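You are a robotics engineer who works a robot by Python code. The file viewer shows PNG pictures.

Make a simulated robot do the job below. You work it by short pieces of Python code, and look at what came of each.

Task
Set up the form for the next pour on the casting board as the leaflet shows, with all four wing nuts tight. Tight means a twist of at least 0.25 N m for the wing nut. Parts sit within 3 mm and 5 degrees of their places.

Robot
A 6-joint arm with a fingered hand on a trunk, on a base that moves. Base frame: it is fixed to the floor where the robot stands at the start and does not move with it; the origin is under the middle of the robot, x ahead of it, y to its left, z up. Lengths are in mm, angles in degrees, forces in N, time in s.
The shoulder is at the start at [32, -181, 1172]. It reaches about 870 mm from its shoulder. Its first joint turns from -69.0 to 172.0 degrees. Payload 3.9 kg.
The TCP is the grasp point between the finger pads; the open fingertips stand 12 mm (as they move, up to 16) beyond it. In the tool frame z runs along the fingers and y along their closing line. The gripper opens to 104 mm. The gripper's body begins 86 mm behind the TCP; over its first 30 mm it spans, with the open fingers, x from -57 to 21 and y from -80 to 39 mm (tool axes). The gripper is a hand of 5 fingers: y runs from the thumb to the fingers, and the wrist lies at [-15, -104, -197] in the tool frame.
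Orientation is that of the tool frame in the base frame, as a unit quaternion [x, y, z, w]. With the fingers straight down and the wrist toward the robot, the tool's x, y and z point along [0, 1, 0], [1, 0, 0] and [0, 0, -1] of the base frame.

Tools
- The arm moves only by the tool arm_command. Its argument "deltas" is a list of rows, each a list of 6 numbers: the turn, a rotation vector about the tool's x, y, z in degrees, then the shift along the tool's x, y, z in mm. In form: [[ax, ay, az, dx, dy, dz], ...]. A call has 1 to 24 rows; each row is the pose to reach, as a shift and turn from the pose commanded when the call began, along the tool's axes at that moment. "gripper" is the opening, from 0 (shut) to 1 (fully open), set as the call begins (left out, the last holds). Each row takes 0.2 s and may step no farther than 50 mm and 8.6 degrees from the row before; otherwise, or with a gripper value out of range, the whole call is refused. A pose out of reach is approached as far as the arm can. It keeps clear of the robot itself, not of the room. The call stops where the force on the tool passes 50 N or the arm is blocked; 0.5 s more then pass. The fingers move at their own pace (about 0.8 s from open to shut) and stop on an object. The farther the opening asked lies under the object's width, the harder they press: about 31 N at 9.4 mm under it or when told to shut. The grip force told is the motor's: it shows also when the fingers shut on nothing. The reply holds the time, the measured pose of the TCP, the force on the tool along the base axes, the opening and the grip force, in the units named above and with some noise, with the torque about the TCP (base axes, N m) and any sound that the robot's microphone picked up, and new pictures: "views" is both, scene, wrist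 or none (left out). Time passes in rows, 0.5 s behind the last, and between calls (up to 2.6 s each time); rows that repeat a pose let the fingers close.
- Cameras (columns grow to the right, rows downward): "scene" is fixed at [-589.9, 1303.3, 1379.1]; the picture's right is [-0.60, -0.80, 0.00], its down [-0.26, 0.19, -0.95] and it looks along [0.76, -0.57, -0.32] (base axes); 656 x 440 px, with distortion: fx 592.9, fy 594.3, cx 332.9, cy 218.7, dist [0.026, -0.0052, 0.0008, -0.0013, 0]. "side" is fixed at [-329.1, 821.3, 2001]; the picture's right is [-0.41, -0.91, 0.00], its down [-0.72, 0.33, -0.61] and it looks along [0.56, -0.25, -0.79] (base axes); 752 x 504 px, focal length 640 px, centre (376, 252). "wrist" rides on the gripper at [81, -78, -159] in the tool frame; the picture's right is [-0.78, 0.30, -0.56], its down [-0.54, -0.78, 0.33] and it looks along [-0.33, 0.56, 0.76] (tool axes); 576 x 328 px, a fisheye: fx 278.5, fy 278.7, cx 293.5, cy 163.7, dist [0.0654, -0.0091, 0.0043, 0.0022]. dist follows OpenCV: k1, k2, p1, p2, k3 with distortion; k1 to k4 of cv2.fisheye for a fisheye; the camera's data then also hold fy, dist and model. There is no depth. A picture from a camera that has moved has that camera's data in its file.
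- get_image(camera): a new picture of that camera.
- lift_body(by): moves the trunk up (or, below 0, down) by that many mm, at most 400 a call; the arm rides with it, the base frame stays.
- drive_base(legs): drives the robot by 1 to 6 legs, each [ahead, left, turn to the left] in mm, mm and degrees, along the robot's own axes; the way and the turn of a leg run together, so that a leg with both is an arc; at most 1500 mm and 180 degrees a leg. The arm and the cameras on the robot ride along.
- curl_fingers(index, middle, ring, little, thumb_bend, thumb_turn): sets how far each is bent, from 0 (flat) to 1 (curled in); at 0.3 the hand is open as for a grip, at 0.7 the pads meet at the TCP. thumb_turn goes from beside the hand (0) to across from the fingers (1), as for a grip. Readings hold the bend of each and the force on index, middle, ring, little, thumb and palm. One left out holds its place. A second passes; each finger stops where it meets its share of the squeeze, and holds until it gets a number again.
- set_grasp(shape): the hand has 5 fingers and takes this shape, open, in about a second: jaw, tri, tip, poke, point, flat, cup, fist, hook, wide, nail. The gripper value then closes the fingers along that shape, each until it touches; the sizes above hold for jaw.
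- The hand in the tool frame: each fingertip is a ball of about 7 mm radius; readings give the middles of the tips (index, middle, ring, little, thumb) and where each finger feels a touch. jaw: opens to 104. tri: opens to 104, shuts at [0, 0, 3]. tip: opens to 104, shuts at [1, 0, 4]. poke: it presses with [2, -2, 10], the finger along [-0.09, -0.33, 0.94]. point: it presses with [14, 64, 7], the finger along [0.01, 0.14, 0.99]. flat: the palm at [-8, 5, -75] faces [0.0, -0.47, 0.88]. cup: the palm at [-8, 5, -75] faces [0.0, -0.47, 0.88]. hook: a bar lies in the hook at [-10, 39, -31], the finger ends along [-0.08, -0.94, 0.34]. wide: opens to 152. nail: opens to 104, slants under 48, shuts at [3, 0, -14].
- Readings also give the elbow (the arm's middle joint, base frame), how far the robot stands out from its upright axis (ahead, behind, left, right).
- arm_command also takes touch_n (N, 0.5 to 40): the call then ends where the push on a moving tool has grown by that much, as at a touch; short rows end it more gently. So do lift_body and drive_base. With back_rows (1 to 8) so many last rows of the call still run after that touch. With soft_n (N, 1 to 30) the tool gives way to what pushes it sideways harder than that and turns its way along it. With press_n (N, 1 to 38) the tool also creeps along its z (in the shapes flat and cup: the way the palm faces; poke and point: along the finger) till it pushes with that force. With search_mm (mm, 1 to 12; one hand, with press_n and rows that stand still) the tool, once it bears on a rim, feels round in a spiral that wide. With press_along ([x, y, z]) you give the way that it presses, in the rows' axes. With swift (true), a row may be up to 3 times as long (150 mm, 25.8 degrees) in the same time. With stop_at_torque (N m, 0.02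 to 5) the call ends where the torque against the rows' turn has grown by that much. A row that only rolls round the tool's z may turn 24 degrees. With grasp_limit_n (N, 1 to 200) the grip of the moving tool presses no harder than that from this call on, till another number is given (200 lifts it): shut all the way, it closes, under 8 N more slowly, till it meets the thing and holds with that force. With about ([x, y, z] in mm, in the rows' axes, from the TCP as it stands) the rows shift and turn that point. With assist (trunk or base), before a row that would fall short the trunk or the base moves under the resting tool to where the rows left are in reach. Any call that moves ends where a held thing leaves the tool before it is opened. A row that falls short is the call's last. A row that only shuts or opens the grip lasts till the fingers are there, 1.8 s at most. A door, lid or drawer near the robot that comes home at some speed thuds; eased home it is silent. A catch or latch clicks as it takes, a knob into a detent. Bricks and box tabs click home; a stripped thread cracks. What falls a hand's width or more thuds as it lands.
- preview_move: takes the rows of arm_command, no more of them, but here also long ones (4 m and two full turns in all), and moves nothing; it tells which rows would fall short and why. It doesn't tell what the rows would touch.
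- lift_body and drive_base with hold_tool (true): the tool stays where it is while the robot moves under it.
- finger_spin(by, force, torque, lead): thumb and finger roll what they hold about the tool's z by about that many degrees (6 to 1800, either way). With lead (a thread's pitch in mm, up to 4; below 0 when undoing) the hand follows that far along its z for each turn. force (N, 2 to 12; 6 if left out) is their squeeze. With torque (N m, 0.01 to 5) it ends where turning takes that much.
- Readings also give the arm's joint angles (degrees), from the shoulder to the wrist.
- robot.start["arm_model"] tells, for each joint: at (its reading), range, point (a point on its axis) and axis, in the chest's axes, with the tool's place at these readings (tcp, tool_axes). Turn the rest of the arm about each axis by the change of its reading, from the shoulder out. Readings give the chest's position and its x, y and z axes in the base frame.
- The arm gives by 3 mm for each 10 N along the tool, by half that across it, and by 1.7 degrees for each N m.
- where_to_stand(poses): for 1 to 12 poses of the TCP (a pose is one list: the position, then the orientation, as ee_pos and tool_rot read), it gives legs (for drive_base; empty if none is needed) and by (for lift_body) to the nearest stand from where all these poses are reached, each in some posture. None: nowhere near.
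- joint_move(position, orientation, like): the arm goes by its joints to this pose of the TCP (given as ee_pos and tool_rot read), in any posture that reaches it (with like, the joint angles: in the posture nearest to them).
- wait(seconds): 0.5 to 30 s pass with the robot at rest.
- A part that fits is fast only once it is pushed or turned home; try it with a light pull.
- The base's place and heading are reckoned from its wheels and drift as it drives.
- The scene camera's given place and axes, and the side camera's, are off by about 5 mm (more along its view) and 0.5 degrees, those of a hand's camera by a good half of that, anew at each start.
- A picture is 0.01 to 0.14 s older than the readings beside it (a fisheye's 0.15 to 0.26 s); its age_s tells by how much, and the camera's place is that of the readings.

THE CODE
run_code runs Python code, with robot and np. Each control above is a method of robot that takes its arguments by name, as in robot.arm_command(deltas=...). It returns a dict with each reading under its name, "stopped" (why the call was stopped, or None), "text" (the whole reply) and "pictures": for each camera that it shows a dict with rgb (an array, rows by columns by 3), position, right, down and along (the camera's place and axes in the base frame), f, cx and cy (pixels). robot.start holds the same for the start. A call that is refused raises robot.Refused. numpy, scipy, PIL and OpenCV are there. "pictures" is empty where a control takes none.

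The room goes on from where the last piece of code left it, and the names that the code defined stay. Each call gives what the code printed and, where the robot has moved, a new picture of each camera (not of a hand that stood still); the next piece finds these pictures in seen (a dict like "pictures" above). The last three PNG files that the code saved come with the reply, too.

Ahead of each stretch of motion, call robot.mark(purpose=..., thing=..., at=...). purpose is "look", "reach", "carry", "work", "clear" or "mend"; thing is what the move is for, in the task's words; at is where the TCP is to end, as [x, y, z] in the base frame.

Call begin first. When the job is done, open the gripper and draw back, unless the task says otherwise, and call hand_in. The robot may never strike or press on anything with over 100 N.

Request:
begin()

```text
The code runs in /workdir/runs/start0.
t: 0.0
ee_pos: [367.9, -64.7, 376.2]
tool_rot: [0.707, 0.707, 0.0, 0.0]
wrist_force: [-0.7, 0.8, -0.9]
moment: [-0.04, -0.02, -0.01]
finger_gap: 103.8
grasp_force: 0.0
shape: jaw
bend: [0.3, 0.3, 0.3, 0.3, 0.3, 0.97]
finger forces: [0.1, 0.1, 0.0, 0.1, 0.0, 0.0]
fingertips: [[6.2, 58.2, 3.5], [-9.9, 59.3, 3.8], [-27.7, 59.8, -0.2], [-43.5, 57.1, -17.7], [-0.4, -58.9, 2.1]]
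joint angles: [22.9, -10.1, 0.0, 17.5, 79.8, 9.7, -83.0]
elbow: [162.6, -121.6, 871.7]
trunk travel left (down, up): [-279.0, 178.0]
robot x, y, heading: [0.5, -2.1, -0.0]
stands out: [444.0, 284.0, 284.0, 284.0]
chest position: [-6.5, -1.2, 1174.9]
chest axes: [[0.9964, 0.0001, -0.0853], [0.0, 1.0, 0.0013], [0.0853, -0.0013, 0.9964]]
at 0 s; pictures: scene, wrist, side
```

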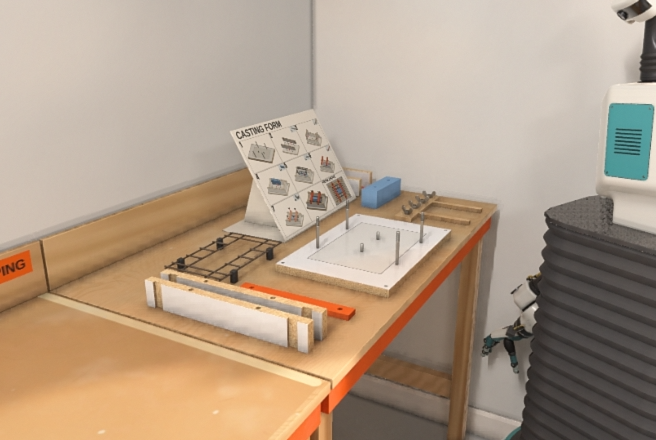

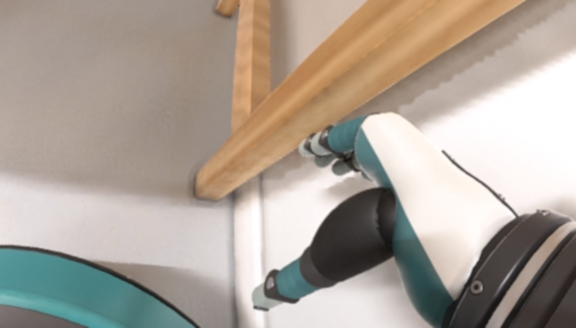

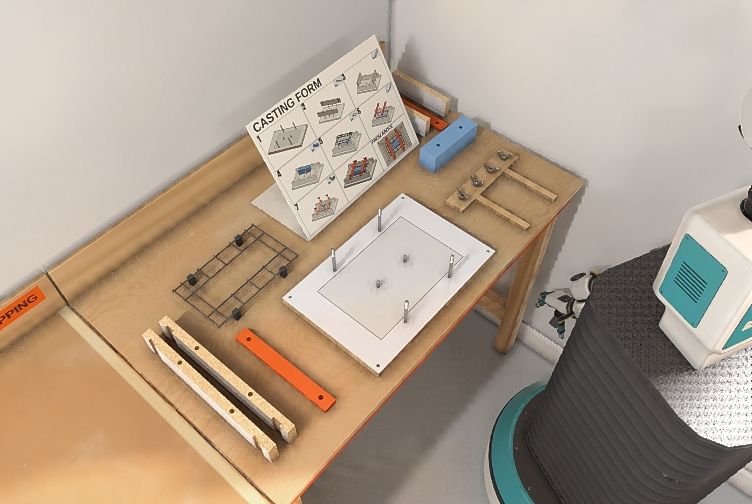

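```python
import numpy as np, cv2, json
from PIL import Image
print(robot.start.keys())
for k,v in robot.start.items():
    if k not in('pictures','text'): print(k,v)
for c,p in robot.start['pictures'].items():
    print(c,{k:(v if k!='rgb' else v.shape) for k,v in p.items()})
def crop(rgb,box,s,name):
    im=Image.fromarray(rgb).crop(box); im=im.resize((int(im.width*s),int(im.height*s)),Image.LANCZOS); im.save(name)
P=robot.start['pictures']
crop(P['side']['rgb'],(235,25,435,245),5,'a.png')
crop(P['scene']['rgb'],(220,100,380,250),6,'b.png')
```

```text
dict_keys(['stopped', 'text', 't', 'ee_pos', 'tool_rot', 'wrist_force', 'moment', 'finger_gap', 'grasp_force', 'shape', 'bend', 'finger forces', 'fingertips', 'joint angles', 'elbow', 'trunk travel left (down, up)', 'robot x, y, heading', 'stands out', 'chest position', 'chest axes', 'pictures', 'arm_model'])
stopped None
t 0.0
ee_pos [367.9, -64.7, 376.2]
tool_rot [0.707, 0.707, 0.0, 0.0]
wrist_force [-0.7, 0.8, -0.9]
moment [-0.04, -0.02, -0.01]
finger_gap 103.8
grasp_force 0.0
shape jaw
bend [0.3, 0.3, 0.3, 0.3, 0.3, 0.97]
finger forces [0.1, 0.1, 0.0, 0.1, 0.0, 0.0]
fingertips [[6.2, 58.2, 3.5], [-9.9, 59.3, 3.8], [-27.7, 59.8, -0.2], [-43.5, 57.1, -17.7], [-0.4, -58.9, 2.1]]
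joint angles [22.9, -10.1, 0.0, 17.5, 79.8, 9.7, -83.0]
elbow [162.6, -121.6, 871.7]
trunk travel left (down, up) [-279.0, 178.0]
robot x, y, heading [0.5, -2.1, -0.0]
stands out [444.0, 284.0, 284.0, 284.0]
chest position [-6.5, -1.2, 1174.9]
chest axes [[0.9964, 0.0001, -0.0853], [0.0, 1.0, 0.0013], [0.0853, -0.0013, 0.9964]]
arm_model {'at': [22.95, -10.11, 0.0, 17.45, 79.83, 9.72, -83.0], 'range': [[-66.0, 170.0], [-23.0, 147.0], [0.0, 0.0], [2.0, 144.0], [-164.0, 164.0], [-115.0, 115.0], [-172.0, 172.0]], 'point': [[38.9, -110.1, 1.1], [38.9, -179.8, 1.2], [77.1, -162.5, -88.8], [193.7, -122.1, -287.1], [233.2, -104.4, -378.8], [320.1, -77.6, -573.8], [356.9, -77.7, -614.7]], 'axis': [[-0.0001, -1.0, 0.0013], [-0.9205, -0.0004, -0.3907], [0.0, 0.0, 0.0], [0.0685, -0.9847, -0.1604], [0.643, 0.1665, -0.7475], [-0.7387, -0.1228, -0.6628], [0.6679, -0.0011, -0.7442]], 'slides': [False, False, False, False, False, False, False], 'tcp': [441.1, -62.9, -761.4], 'tool_axes': [[0.0, 1.0, -0.0014], [0.9963, 0.0001, 0.0855], [0.0855, -0.0014, -0.9963]]}
scene {'position': array([-589.9, 1303.3, 1379.1]), 'right': array([-0.6005, -0.7996,  0.    ]), 'down': array([-0.2574,  0.1933, -0.9468]), 'along': array([ 0.7571, -0.5685, -0.3219]), 'f': 592.9, 'cx': 332.9, 'cy': 218.7, 'fy': 594.3, 'dist': array([ 0.026 , -0.0052,  0.0008, -0.0013,  0.    ]), 'model': 'radial', 'age_s': 0.032, 'rgb': (440, 656, 3)}
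wrist {'position': array([290.7,  18.9, 537.3]), 'right': array([ 0.2973, -0.7767,  0.5553]), 'down': array([-0.7759, -0.5354, -0.3336]), 'along': array([ 0.5564, -0.3317, -0.7619]), 'f': 278.5, 'cx': 293.5, 'cy': 163.7, 'fy': 278.7, 'dist': array([ 0.0654, -0.0091,  0.0043,  0.0022]), 'model': 'fisheye', 'age_s': 0.229, 'rgb': (328, 576, 3)}
side {'position': array([-329.1,  821.3, 2001. ]), 'right': array([-0.4126, -0.9109,  0.    ]), 'down': array([-0.7208,  0.3265, -0.6115]), 'along': array([ 0.557 , -0.2523, -0.7913]), 'f': 640.1, 'cx': 376.0, 'cy': 252.0, 'age_s': 0.02, 'rgb': (504, 752, 3)}
at 0 s; pictures: a.png, b.png
```

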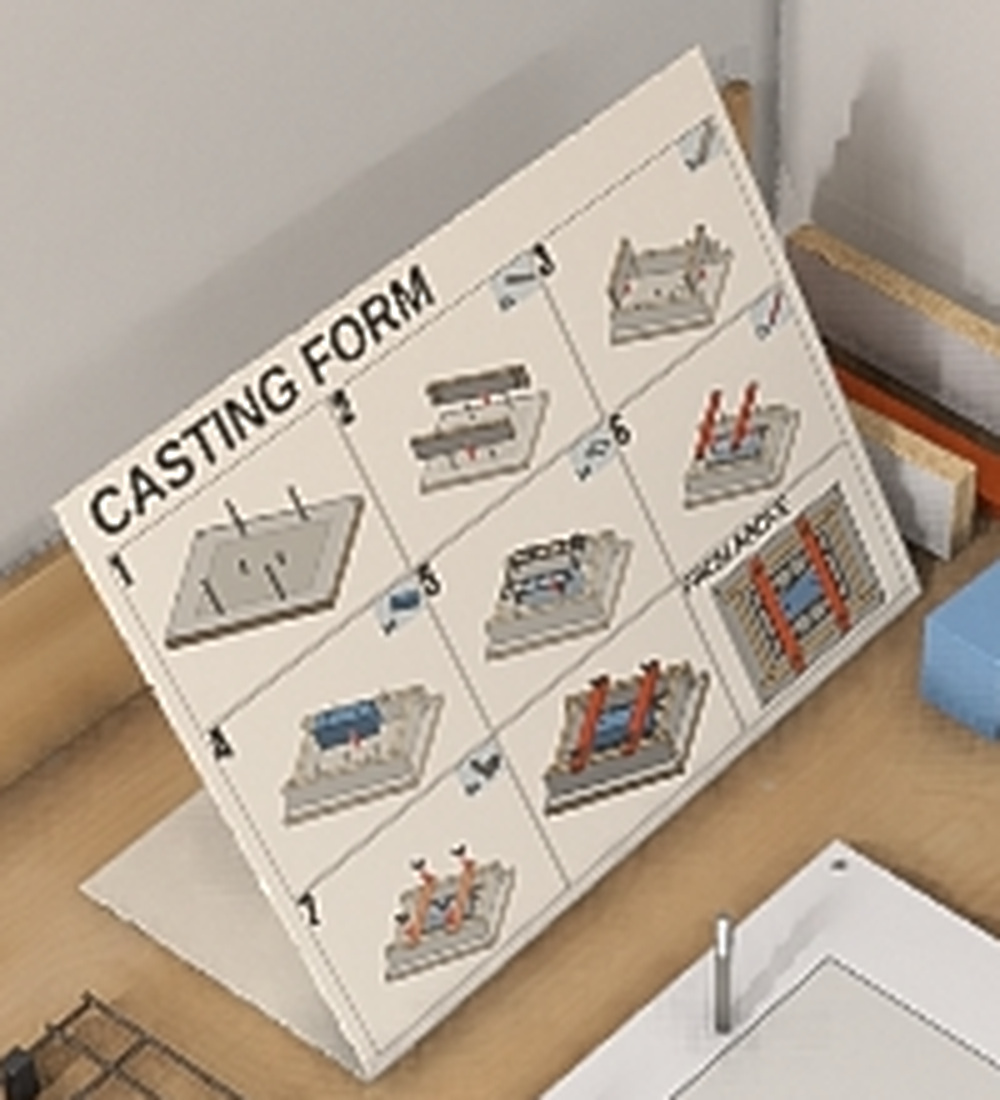

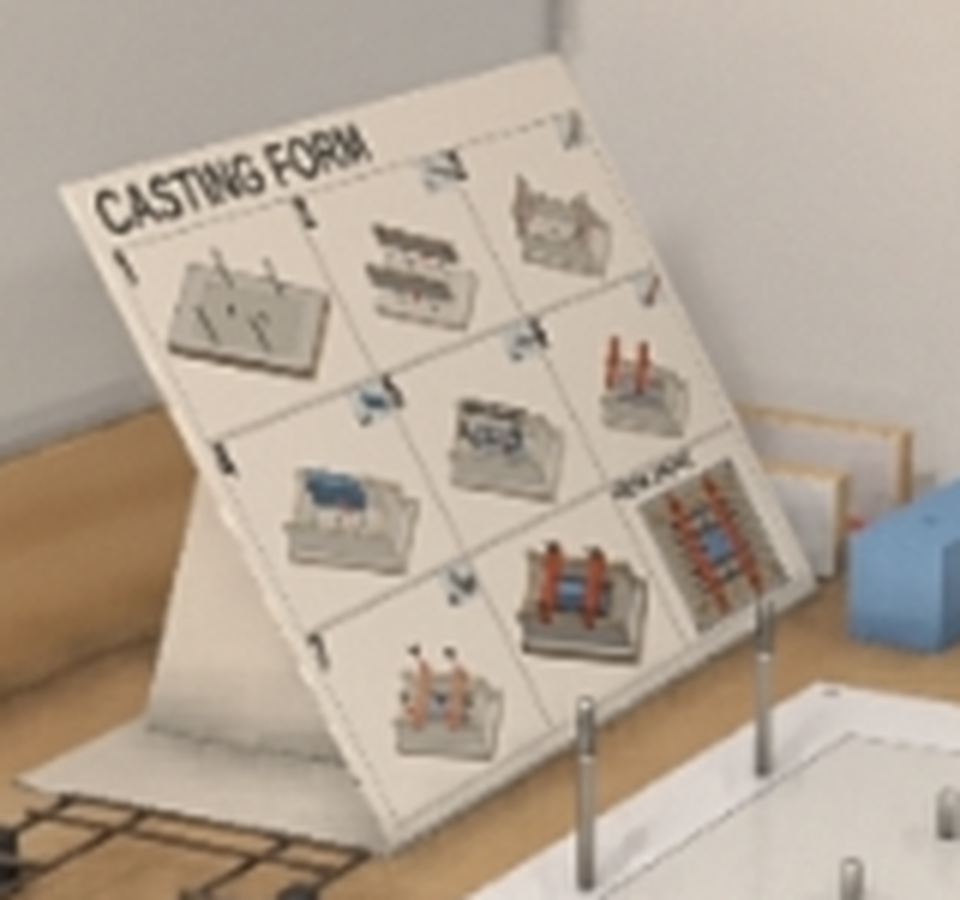

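```python
def getp(c):
    r=robot.get_image(camera=c)
    return r['pictures'][c] if 'pictures' in r else r
r=robot.get_image(camera='side'); print(r.keys(), r.get('text'))
def avg(c,n=8):
    ps=[getp(c) for i in range(n)]
    p=dict(ps[-1]); p['rgb']=np.clip(np.mean([q['rgb'].astype(float) for q in ps],0)+.5,0,255).astype(np.uint8); 
    return p
S0=avg('side',12); C0=avg('scene',12)
print(np.abs(S0['rgb'].astype(int)-P['side']['rgb']).mean())
crop(S0['rgb'],(370,50,590,250),5,'a.png')
crop(S0['rgb'],(130,210,350,480),4.5,'b.png')
crop(S0['rgb'],(270,180,510,390),5,'c.png')
```

```text
dict_keys(['stopped', 'text', 'taken', 'pictures']) taken
0.5912346617133851
at 0 s; pictures: a.png, b.png, c.png
```

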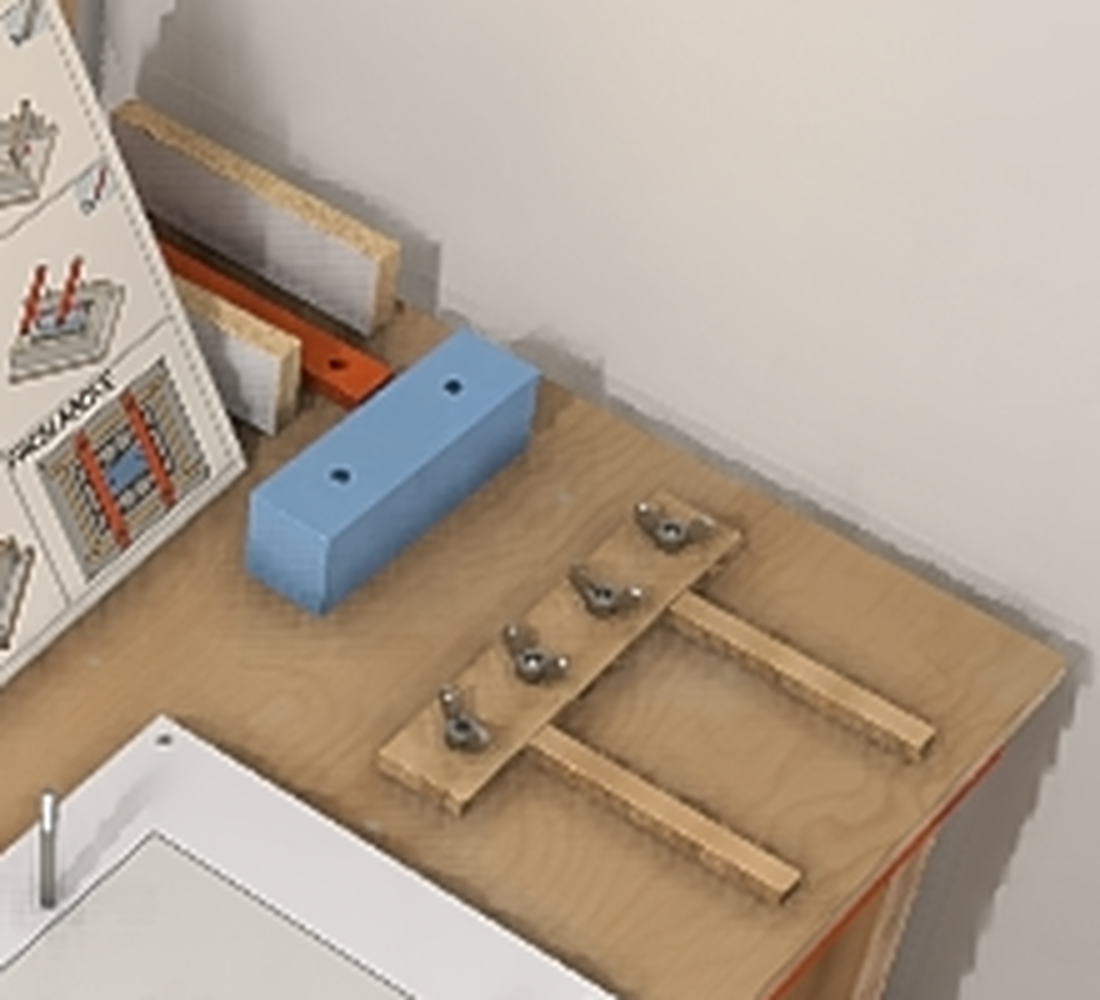

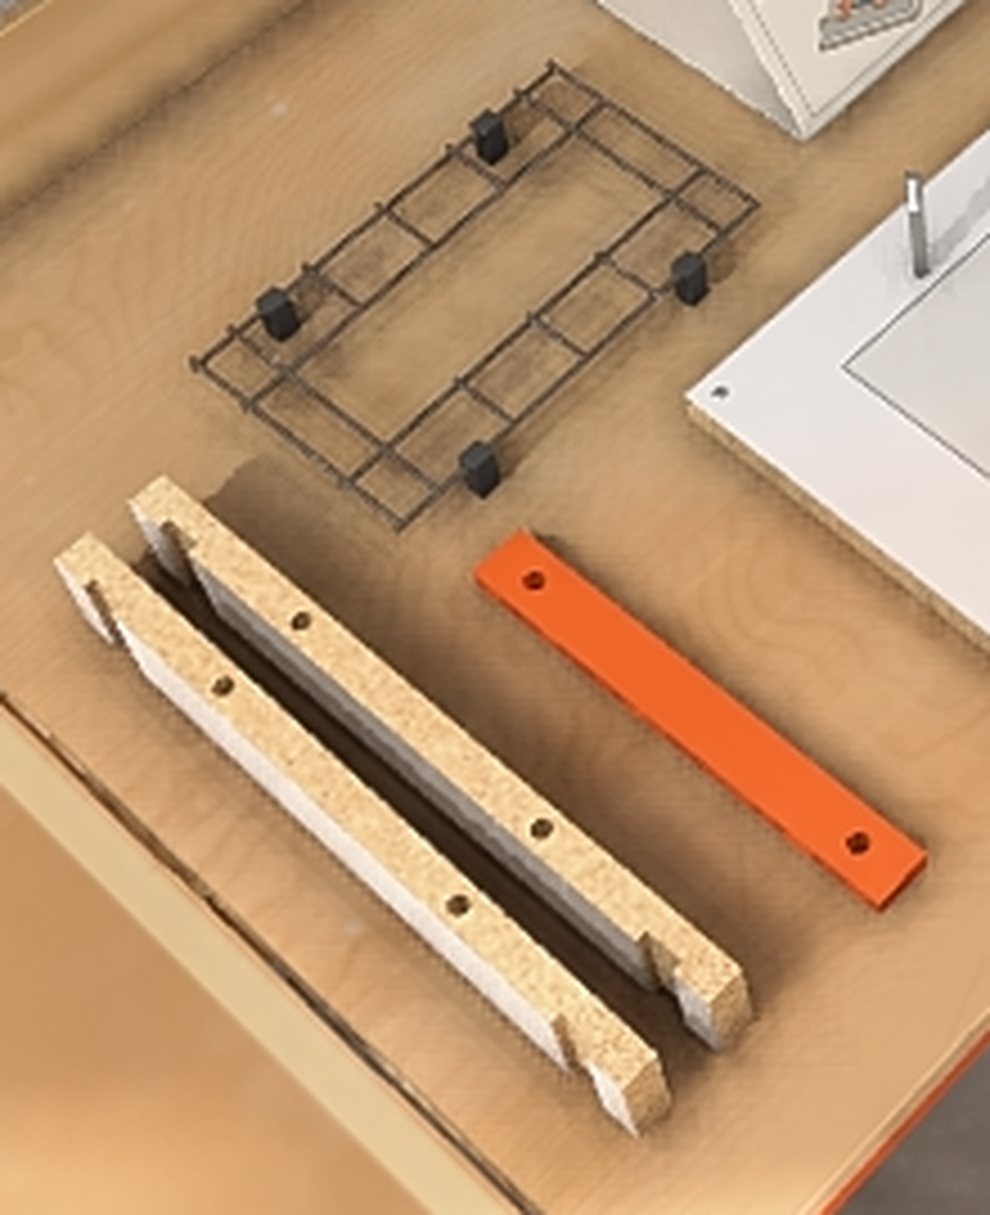

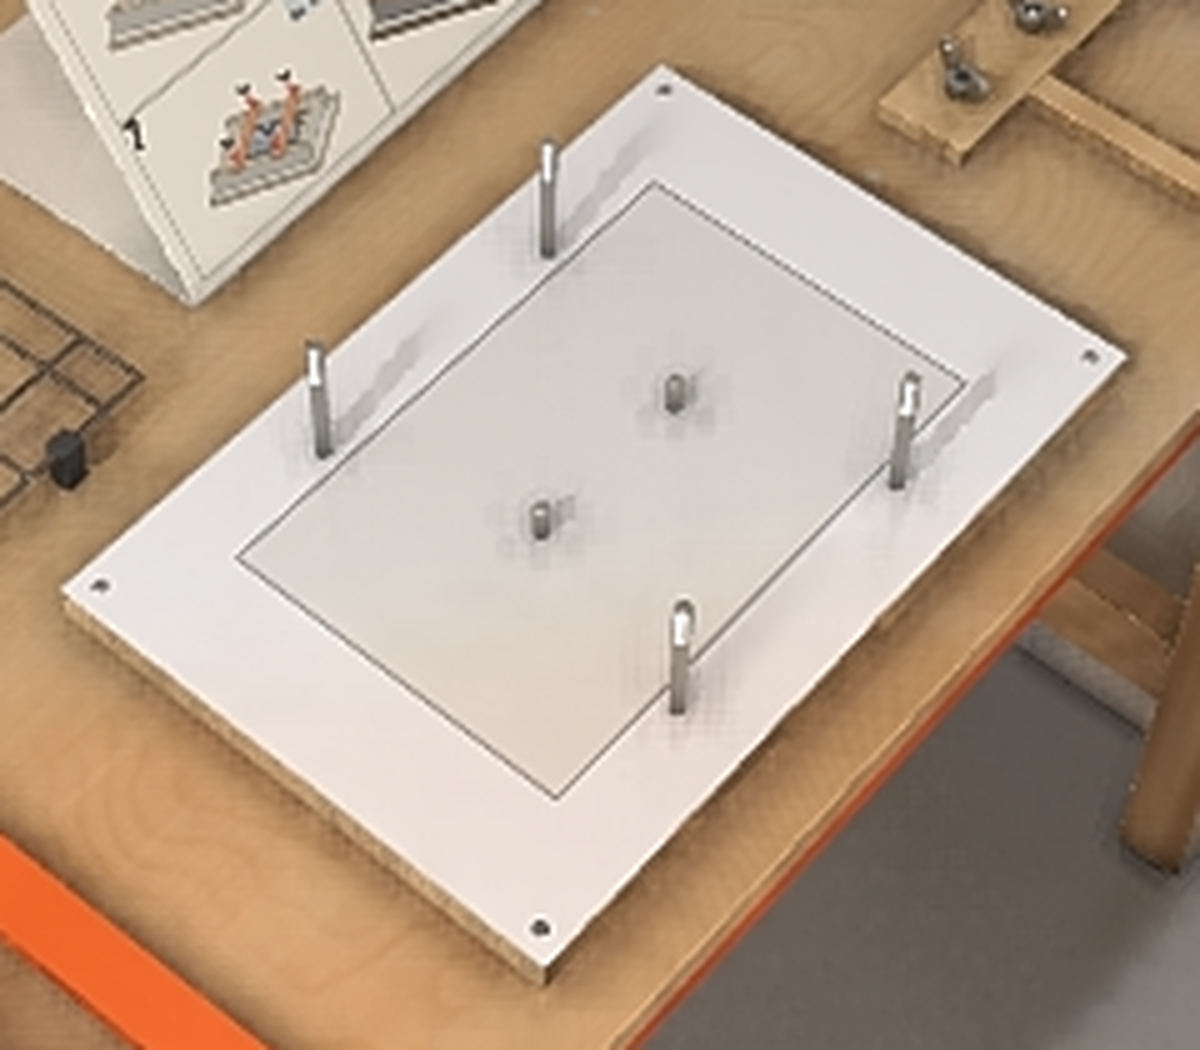

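```python
crop(C0['rgb'],(340,150,510,260),7,'a.png')
crop(C0['rgb'],(135,220,365,365),5.5,'b.png')
crop(C0['rgb'],(265,190,465,310),6,'c.png')
```

```text
at 0 s; pictures: a.png, b.png, c.png
```

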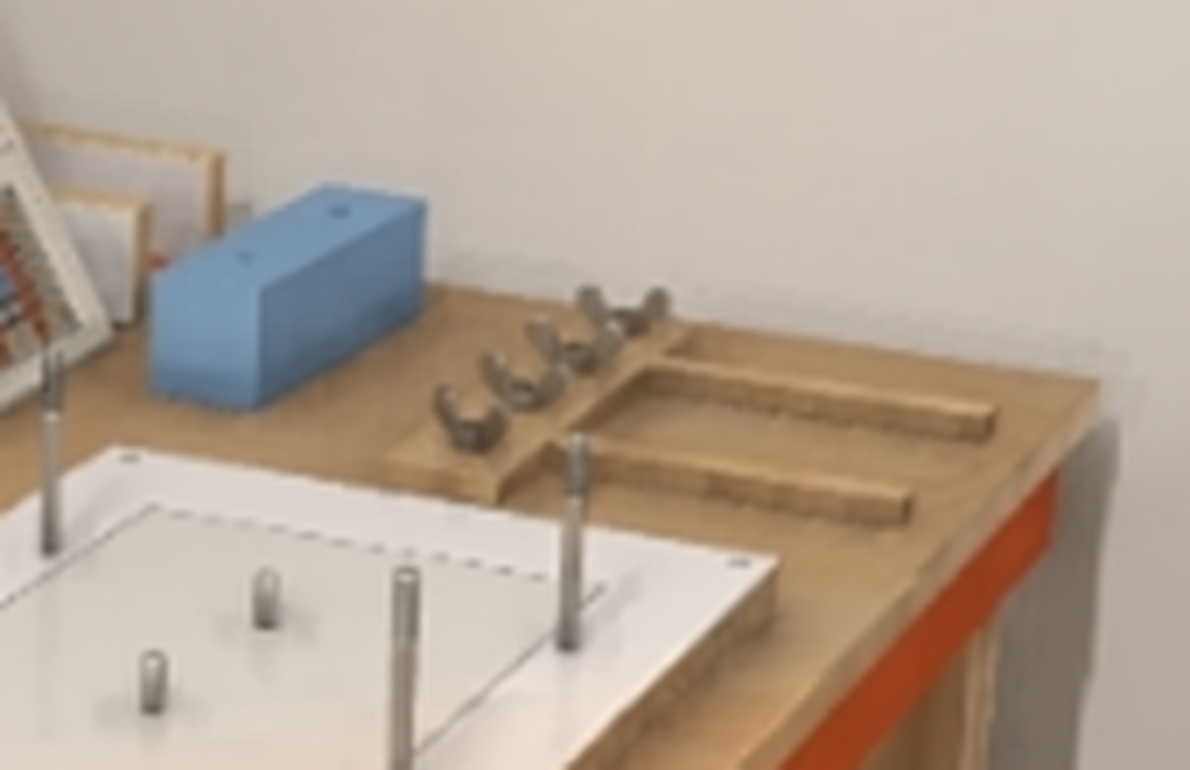

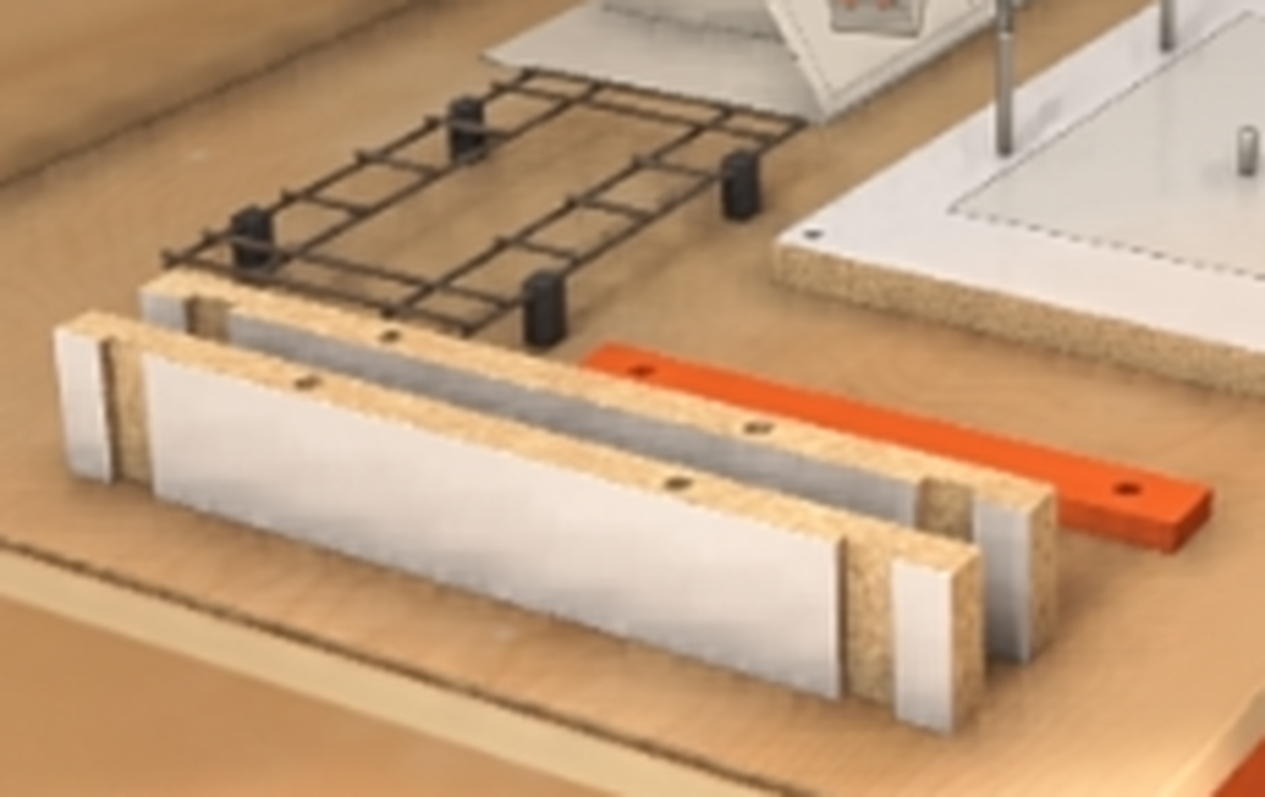

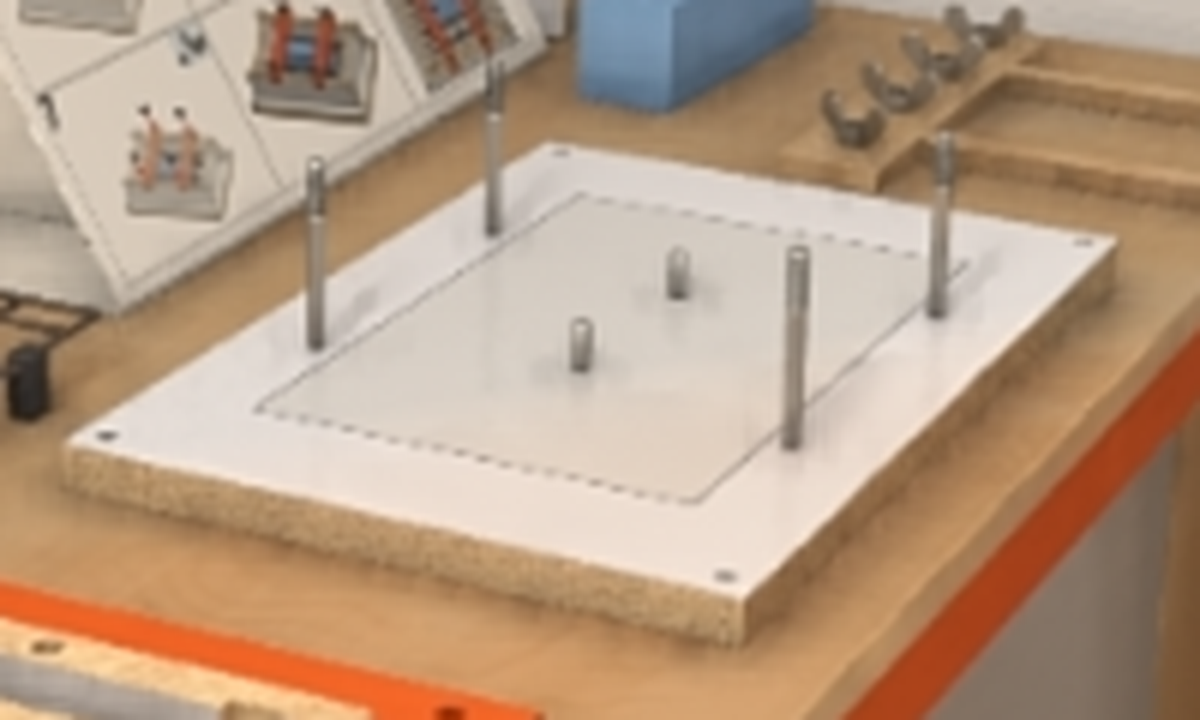

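```python
from scipy.spatial.transform import Rotation as Rot
from scipy.optimize import least_squares
np.set_printoptions(precision=2,suppress=True,linewidth=160)
def camR(p):
    R=np.array([p['right'],p['down'],p['along']],float).T
    U,_,V=np.linalg.svd(R); return U@V
def proj(p,X):
    X=np.atleast_2d(np.array(X,float)); c=(X-p['position'])@camR(p)
    fx=p['f']; fy=p.get('fy',fx); m=p.get('model')
    if m=='fisheye':
        r=np.hypot(c[:,0],c[:,1]); th=np.arctan2(r,c[:,2]); k=p['dist']
        td=th*(1+k[0]*th**2+k[1]*th**4+k[2]*th**6+k[3]*th**8)
        x=c[:,0]/np.maximum(r,1e-9)*td; y=c[:,1]/np.maximum(r,1e-9)*td
    else:
        x=c[:,0]/c[:,2]; y=c[:,1]/c[:,2]
        if m=='radial':
            k1,k2,p1,p2,k3=p['dist']; r2=x*x+y*y; g=1+k1*r2+k2*r2**2+k3*r2**3
            x,y=x*g+2*p1*x*y+p2*(r2+2*x*x), y*g+p1*(r2+2*y*y)+2*p2*x*y
    return np.stack([fx*x+p['cx'],fy*y+p['cy']],1)
def ray(p,uv):
    fx=p['f']; fy=p.get('fy',fx); m=p.get('model')
    x=(uv[0]-p['cx'])/fx; y=(uv[1]-p['cy'])/fy
    if m=='fisheye':
        td=np.hypot(x,y); k=p['dist']; th=td
        for i in range(20):
            f=th*(1+k[0]*th**2+k[1]*th**4+k[2]*th**6+k[3]*th**8)-td
            th-=f/(1+3*k[0]*th**2+5*k[1]*th**4+7*k[2]*th**6+9*k[3]*th**8)
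        d=np.array([np.sin(th)*x/max(td,1e-9),np.sin(th)*y/max(td,1e-9),np.cos(th)])
    else:
        if m=='radial':
            x,y=cv2.undistortPoints(np.array([[[x,y]]]),np.eye(3),np.array(p['dist']))[0,0]
        d=np.array([x,y,1.]); d/=np.linalg.norm(d)
    return camR(p)@d
def onz(p,uv,z):
    d=ray(p,uv); o=np.array(p['position'],float); return o+d*(z-o[2])/d[2]
def tri(obs):
    A=np.zeros((3,3));b=np.zeros(3)
    for p,uv in obs:
        d=ray(p,uv);M=np.eye(3)-np.outer(d,d);A+=M;b+=M@p['position']
    X=np.linalg.solve(A,b)
    return X,[ (proj(p,X)[0]-uv).round(1) for p,uv in obs]
def U(x0,y0,s): return lambda X,Y: np.array([x0+X/s-.5,y0+Y/s-.5])
sa,sb,sc=U(370,50,5),U(130,210,4.5),U(270,180,5)
ca,cb,cc=U(340,150,7),U(135,220,5.5),U(265,190,6)
pts={
'screwFL':(sc(100,585),cc(107,435)),'screwFR':(sc(665,90),cc(561,152)),'screwNR':(sc(1091,356),cc(1084,242)),'screwNL':(sc(541,928),cc(726,576)),
'lineFL':(sc(237,557),cc(255,409)),'lineFR':(sc(655,182),cc(582,194)),'lineNR':(sc(965,383),cc(970,262)),'lineNL':(sc(556,799),cc(697,502)),
'baseFL':(sc(324,452),cc(316,346)),'baseFR':(sc(549,252),cc(493,232)),'baseNR':(sc(897,484),cc(937,314)),'baseNL':(sc(677,708),cc(792,445)),
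'topFL':(sc(315,348),cc(316,160)),'topFR':(sc(549,146),cc(495,60)),'topNR':(sc(912,378),cc(946,135)),'topNL':(sc(684,607),cc(798,250)),
'pinLb':(sc(541,533),cc(581,368)),'pinRb':(sc(674,406),cc(678,294)),'pinLt':(sc(541,507),cc(582,321)),'pinRt':(sc(675,380),cc(679,251)),
'w1hF':(sb(301,621),cb(389,336)),'w1hN':(sb(541,828),cb(758,428)),'w2hF':(sb(223,685),cb(307,383)),'w2hN':(sb(457,905),cb(678,484)),
'w2NLt':(sb(620,1090),cb(952,570)),'w2NLb':(sb(638,1135),cb(952,732)),'w2NRt':(sb(655,1053),cb(980,548)),'w2FLt':(sb(54,558),cb(55,330)),
'w1NRt':(sb(740,965),cb(1055,487)),'w1NLb':(sb(718,1050),cb(1028,662)),'w1FLt':(sb(128,502),cb(140,290)),
'bar1F':(sb(534,580),cb(641,371)),'bar1N':(sb(857,842),cb(1127,489)),
'core hL':(sa(340,475),ca(247,257)),'core hR':(sa(453,386),ca(340,211)),'coreNLt':(sa(328,536),ca(262,289)),'coreFLt':(sa(253,494),ca(154,277)),'coreNRt':(sa(540,374),ca(427,200)),'coreNLb':(sa(323,614),ca(258,409)),
'nut1':(sa(462,730),ca(472,423)),'nut2':(sa(533,661),ca(527,385)),'nut3':(sa(603,595),ca(578,348)),'nut4':(sa(671,530),ca(626,313)),
'e1NLt':(sa(277,357),ca(135,208)),'e2NLt':(sa(378,262),ca(212,155)),'e1NLb':(sa(273,435),ca(132,322)),
'tableNR':(sa(1063,660),ca(1098,380)),
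'ch1':(sb(488,122),cb(466,101)),'ch2':(sb(276,298),cb(251,213)),'ch3':(sb(688,263),cb(740,156)),'ch4':(sb(479,453),cb(544,276)),
'mFL':(sb(196,364),cb(168,260)),'mFR':(sb(552,68),cb(530,71)),'mNR':(sb(757,205),cb(805,123)),'mNL':(sb(401,526),cb(468,331)),
}
T0={}
for k,(a,b) in pts.items():
    X,e=tri([(S0,a),(C0,b)]); T0[k]=X; print(k,X,e)
```

```text
screwFL [429.62 676.65 875.17] [array([0.5, 0.2]), array([-0.5, -0.2])]
screwFR [587.54 335.57 872.8 ] [array([0.5, 0.2]), array([-0.4, -0.1])]
screwNR [366.15 231.81 871.02] [array([0.2, 0.1]), array([-0.2, -0.1])]
screwNL [207.81 573.89 873.3 ] [array([0.3, 0.1]), array([-0.3, -0.1])]
lineFL [419.65 618.63 874.18] [array([0.6, 0.3]), array([-0.6, -0.2])]
lineFR [537.1  365.05 872.9 ] [array([0.5, 0.2]), array([-0.5, -0.1])]
lineNR [374.75 291.12 872.71] [array([0.4, 0.2]), array([-0.4, -0.1])]
lineNL [256.64 544.54 874.9 ] [array([0.5, 0.2]), array([-0.5, -0.1])]
baseFL [455.57 564.71 874.84] [array([0.3, 0.1]), array([-0.3, -0.1])]
baseFR [518.51 428.33 874.13] [array([0.3, 0.1]), array([-0.3, -0.1])]
baseNR [338.88 345.21 873.14] [array([0.2, 0.1]), array([-0.2, -0. ])]
baseNL [276.16 481.28 873.3 ] [array([0.3, 0.1]), array([-0.3, -0.1])]
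topFL [453.61 565.31 951.05] [array([0.3, 0.1]), array([-0.3, -0.1])]
topFR [515.79 430.01 950.63] [array([0.3, 0.1]), array([-0.3, -0.1])]
topNR [339.52 345.06 947.52] [array([0.3, 0.2]), array([-0.3, -0.1])]
topNL [276.77 481.06 947.79] [array([0.2, 0.1]), array([-0.2, -0.1])]
pinLb [378.09 496.16 874.06] [array([0.3, 0.2]), array([-0.3, -0.1])]
pinRb [415.55 414.82 874.32] [array([0.3, 0.2]), array([-0.3, -0.1])]
pinLt [378.16 496.09 893.16] [array([0.4, 0.2]), array([-0.4, -0.1])]
pinRt [415.93 414.72 892.55] [array([0.4, 0.2]), array([-0.4, -0.1])]
w1hF [367.86 884.61 911.46] [array([0.6, 0.2]), array([-0.6, -0.2])]
w1hN [233.93 819.94 910.41] [array([0.6, 0.2]), array([-0.6, -0.2])]
w2hF [351.3  922.14 911.18] [array([0.8, 0.3]), array([-0.8, -0.3])]
w2hN [215.33 860.49 910.82] [array([0.8, 0.3]), array([-0.8, -0.3])]
w2NLt [115.84 825.39 912.73] [array([0.5, 0.2]), array([-0.6, -0.2])]
w2NLb [117.92 824.87 857.58] [array([0.5, 0.2]), array([-0.6, -0.2])]
w2NRt [125.36 808.5  910.26] [array([0.4, 0.2]), array([-0.4, -0.1])]
w2FLt [441.91 973.73 911.68] [array([1. , 0.3]), array([-1.1, -0.4])]
w1NRt [145.92 765.96 908.81] [array([0.5, 0.2]), array([-0.6, -0.2])]
w1NLb [137.21 783.58 857.85] [array([0.8, 0.4]), array([-0.9, -0.3])]
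w1FLt [456.84 938.01 911.71] [array([1.1, 0.3]), array([-1.1, -0.4])]
bar1F [372.65 786.38 868.49] [array([0.5, 0.2]), array([-0.5, -0.2])]
bar1N [194.84 700.14 867.44] [array([0.5, 0.2]), array([-0.6, -0.2])]
core hL [683.58 194.02 907.59] [array([0.4, 0.2]), array([-0.4, -0.1])]
core hR [718.9  110.2  906.54] [array([0.5, 0.2]), array([-0.4, -0.1])]
coreNLt [647.68 218.23 906.43] [array([0.8, 0.4]), array([-0.8, -0.2])]
coreFLt [692.06 237.76 904.46] [array([0.4, 0.2]), array([-0.4, -0.1])]
coreNRt [709.92  65.39 906.01] [array([0.2, 0.1]), array([-0.2, -0. ])]
coreNLb [646.3  218.63 854.88] [array([0.4, 0.2]), array([-0.4, -0.1])]
nut1 [533.33 205.04 875.23] [array([0.3, 0.1]), array([-0.2, -0.1])]
nut2 [559.08 150.62 874.37] [array([0.5, 0.2]), array([-0.5, -0.1])]
nut3 [584.36  96.3  873.99] [array([0.5, 0.2]), array([-0.5, -0.1])]
nut4 [610.67  41.03 873.24] [array([0.5, 0.2]), array([-0.5, -0.1])]
e1NLt [773.68 182.23 907.94] [array([0.7, 0.3]), array([-0.6, -0.2])]
e2NLt [816.14 101.62 910.77] [array([0.5, 0.3]), array([-0.5, -0.1])]
e1NLb [773.34 182.15 855.7 ] [array([0.4, 0.2]), array([-0.3, -0.1])]
tableNR [ 470.45 -102.87  850.87] [array([0.2, 0.1]), array([-0.2, -0. ])]
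ch1 [623.81 729.09 884.5 ] [array([0.4, 0.1]), array([-0.4, -0.1])]
ch2 [561.84 852.79 884.1 ] [array([0.3, 0.1]), array([-0.3, -0.1])]
ch3 [500.74 666.81 883.24] [array([0.4, 0.2]), array([-0.4, -0.1])]
ch4 [437.68 790.   884.02] [array([0.3, 0.1]), array([-0.3, -0.1])]
mFL [540.29 896.03 883.03] [array([0.6, 0.2]), array([-0.6, -0.2])]
mFR [644.59 688.55 883.5 ] [array([0.7, 0.3]), array([-0.7, -0.2])]
mNR [520.39 623.77 882.06] [array([0.8, 0.3]), array([-0.7, -0.2])]
mNL [416.12 832.88 881.36] [array([0.6, 0.2]), array([-0.6, -0.2])]
at 0 s; pictures: none, as the robot has not moved
```

```python
d=(T0['screwFL']-T0['screwFR']+T0['screwNL']-T0['screwNR']); a1=np.degrees(np.arctan2(d[1],d[0]))-90
d=(T0['screwFL']+T0['screwFR']-T0['screwNL']-T0['screwNR']); a2=np.degrees(np.arctan2(d[1],d[0]))
print(a1,a2)
TH=24.9
def Rz(a): return Rot.from_euler('z',a,degrees=True).as_matrix()
B=Rz(TH)
for k,X in T0.items(): print(k,B.T@X)
# rectify leaflet
sl=U(235,25,5)
src=np.array([sl(50,508),sl(697,44),sl(921,593),sl(370,1080)],np.float32)
W,H=1400,1100
M=cv2.getPerspectiveTransform(src,np.array([[0,0],[W,0],[W,H],[0,H]],np.float32))
Image.fromarray(cv2.warpPerspective(S0['rgb'],M,(W,H),flags=cv2.INTER_LANCZOS4)).save('a.png')
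cl=U(220,100,6)
for n,a,b in zip('TL TR BR BL'.split(),src,[cl(58,187),cl(556,53),cl(828,585),cl(388,853)]):
    X,e=tri([(S0,a),(C0,b)]); print('leaf',n,B.T@X,e)
def ortho(p,z,u0,u1,v0,v1,s,name=None):
    us=np.arange(u1,u0,-1/s); vs=np.arange(v1,v0,-1/s)
    V,Uu=np.meshgrid(vs,us); X=np.stack([Uu.ravel(),V.ravel(),np.full(Uu.size,z)],1)@B.T
    uv=proj(p,X).astype(np.float32)
    im=cv2.remap(p['rgb'],uv[:,0].reshape(Uu.shape),uv[:,1].reshape(Uu.shape),cv2.INTER_CUBIC)
    if name: Image.fromarray(im).save(name)
    return im
ortho(S0,855,250,1100,-400,900,1,'b.png');
```

```text
24.840956869893276 24.98453961150308
screwFL [674.58 432.87 875.17]
screwFR [674.21  57.01 872.8 ]
screwNR [429.72  56.1  871.02]
screwNL [430.12 433.05 873.3 ]
lineFL [641.1  384.44 874.18]
lineFR [640.87 104.98 872.9 ]
lineNR [462.49 106.28 872.71]
lineNL [462.05 385.86 874.9 ]
baseFL [650.98 320.41 874.84]
baseFR [650.65 170.2  874.13]
baseNR [452.72 170.44 873.14]
baseNL [453.13 320.27 873.3 ]
topFL [649.46 321.78 951.05]
topFR [648.9  172.87 950.63]
topNR [453.24 170.04 947.52]
topNL [453.59 319.82 947.79]
pinLb [551.85 290.85 874.06]
pinRb [551.57 201.3  874.32]
pinLt [551.88 290.76 893.16]
pinRt [551.88 201.04 892.55]
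w1hF [706.11 647.5  911.46]
w1hN [557.41 645.23 910.41]
w2hF [706.9  688.52 911.18]
w2hN [557.61 689.84 910.82]
w2NLt [452.59 699.89 912.73]
w2NLb [454.26 698.54 857.58]
w2NRt [454.12 680.56 910.26]
w2FLt [810.81 697.15 911.68]
w1NRt [454.86 633.32 908.81]
w1NLb [454.37 652.98 857.85]
w1FLt [809.31 658.48 911.71]
bar1F [669.11 556.38 868.49]
bar1N [471.51 553.02 867.44]
core hL [ 701.73 -111.83  907.59]
core hR [ 698.47 -202.73  906.54]
coreNLt [679.36 -74.75 906.43]
coreFLt [727.83 -75.73 904.46]
coreNRt [ 671.47 -239.59  906.01]
coreNLb [678.27 -73.81 854.88]
nut1 [570.09 -38.57 875.23]
nut2 [570.52 -98.77 874.37]
nut3 [ 570.59 -158.69  873.99]
nut4 [ 571.18 -219.9   873.24]
e1NLt [ 778.49 -160.46  907.94]
e2NLt [ 783.06 -251.45  910.77]
e1NLb [ 778.15 -160.39  855.7 ]
tableNR [ 383.41 -291.38  850.87]
ch1 [872.8  398.67 884.5 ]
ch2 [868.67 536.96 884.1 ]
ch3 [734.94 394.   883.24]
ch4 [729.61 532.29 884.02]
mFL [867.33 585.25 883.03]
mFR [874.58 353.15 883.5 ]
mNR [734.65 346.69 882.06]
mNL [728.11 580.26 881.36]
leaf TL [ 907.21  295.71 1119.69] [array([0.8, 0.3]), array([-0.7, -0.3])]
leaf TR [ 921.08 -126.25 1118.23] [array([0.7, 0.3]), array([-0.6, -0.2])]
leaf BR [ 766.67 -125.71  862.31] [array([1.1, 0.5]), array([-1. , -0.3])]
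leaf BL [761.64 289.6  857.99] [array([0.3, 0.1]), array([-0.3, -0.1])]
at 0 s; pictures: a.png, b.png
```

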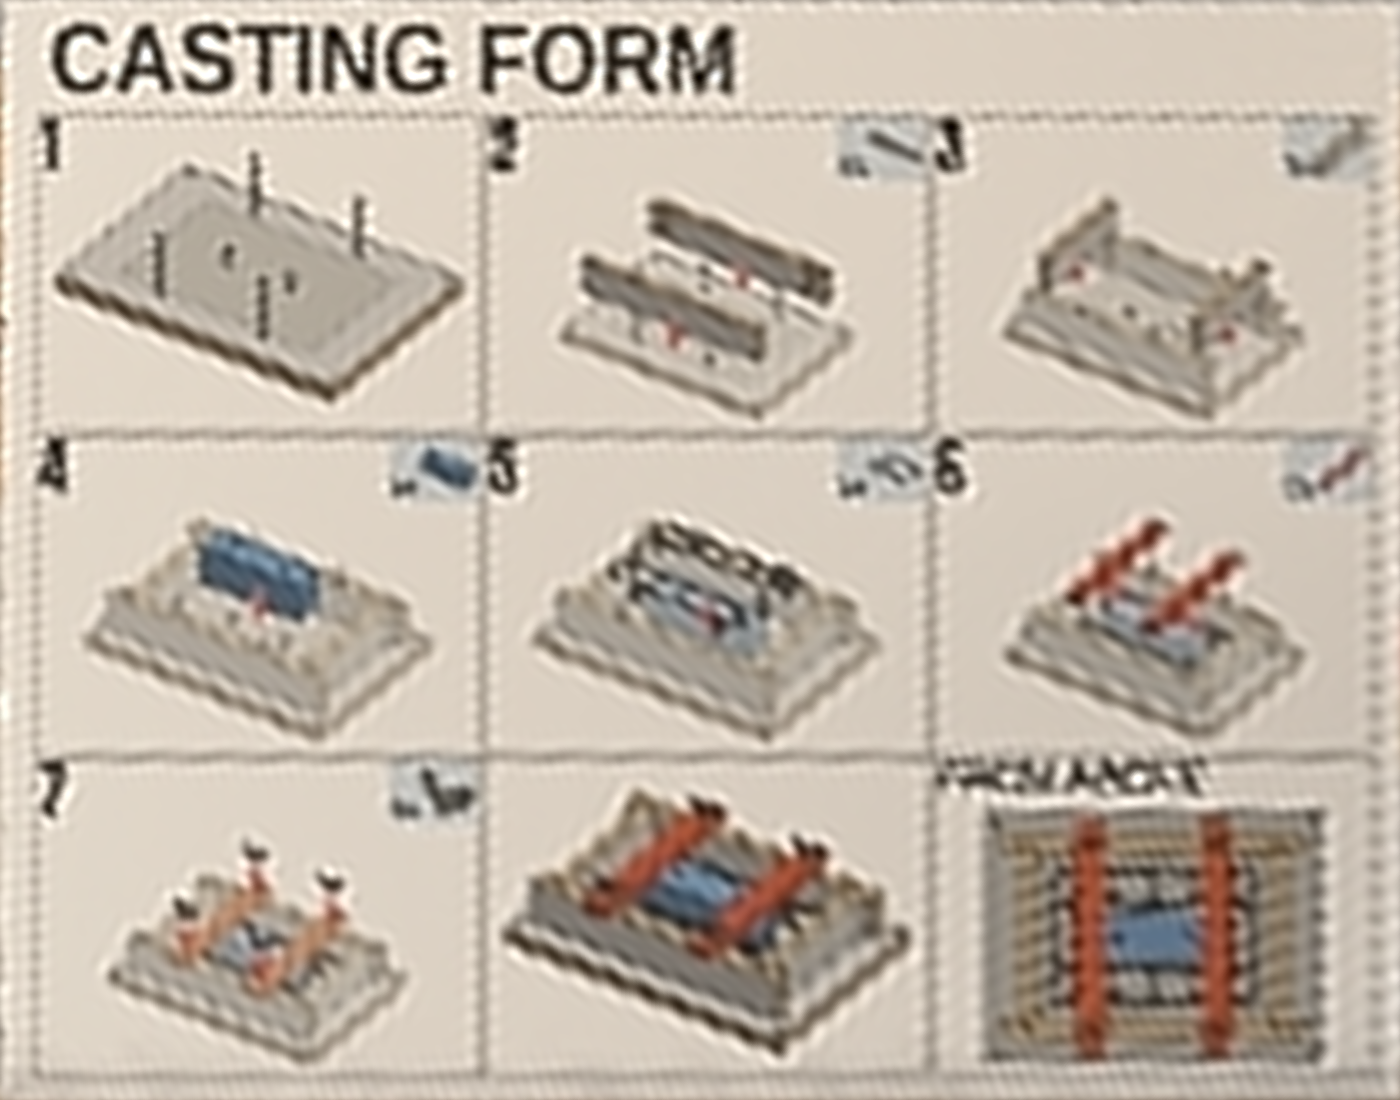

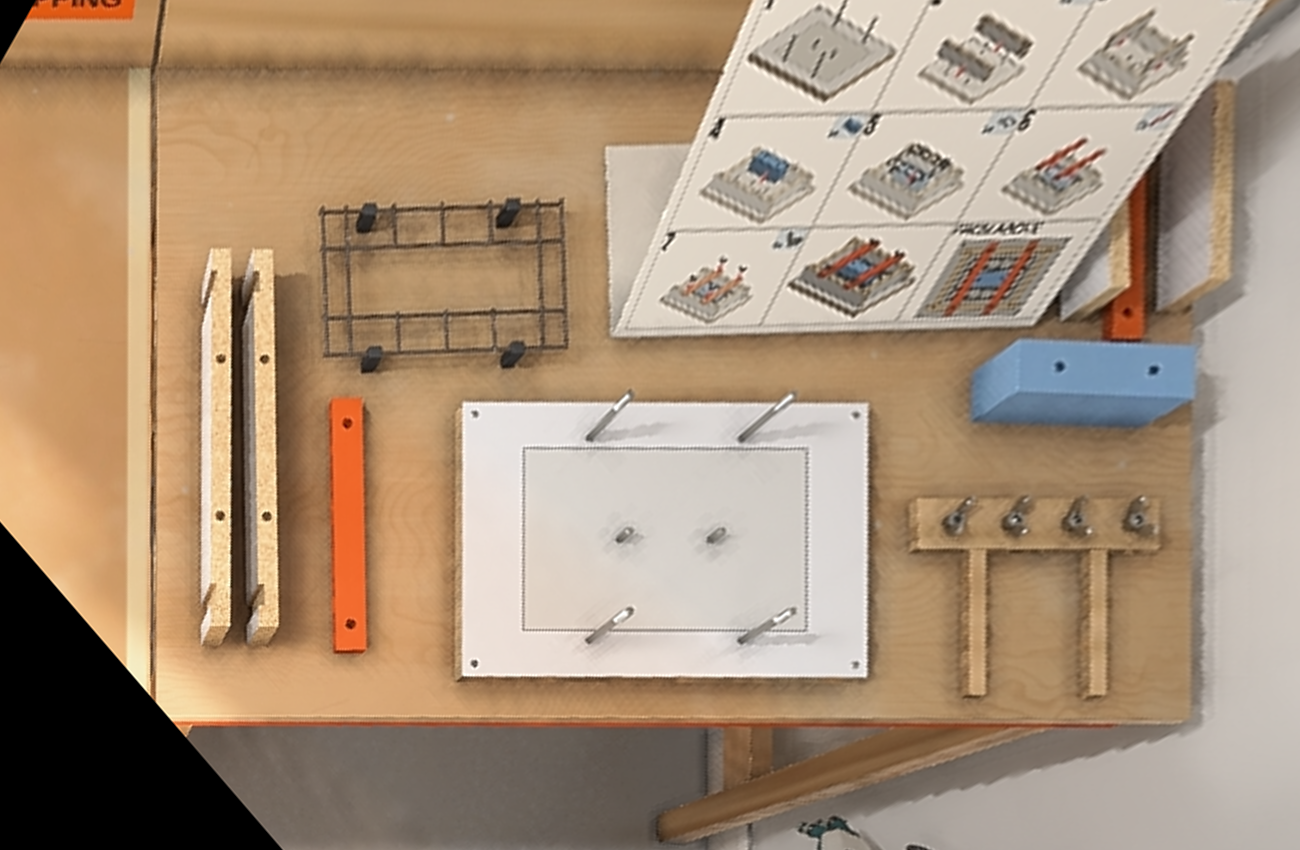

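```python
crop(S0['rgb'],(440,130,752,504),3,'a.png')
crop(C0['rgb'],(400,0,656,440),2.6,'b.png')
crop(P['wrist']['rgb'],(0,0,576,328),2,'c.png')
# room corner as vertical line
def vline(obs):
    A=[];b=[]
    for p,uv in obs:
        d=ray(p,uv)[:2]; n=np.array([-d[1],d[0]])/np.linalg.norm(d); A.append(n); b.append(n@p['position'][:2])
    return np.linalg.lstsq(np.array(A),np.array(b),rcond=None)[0]
print(S0['rgb'][10,380:400,1]); print(C0['rgb'][50,304:322,1])
```

```text
[169 168 168 169 169 169 166 159 150 141 136 150 163 164 169 180 186 190 191 191]
[169 169 169 169 167 162 150 138 143 158 162 171 183 190 193 193 193 193]
at 0 s; pictures: a.png, b.png, c.png
```

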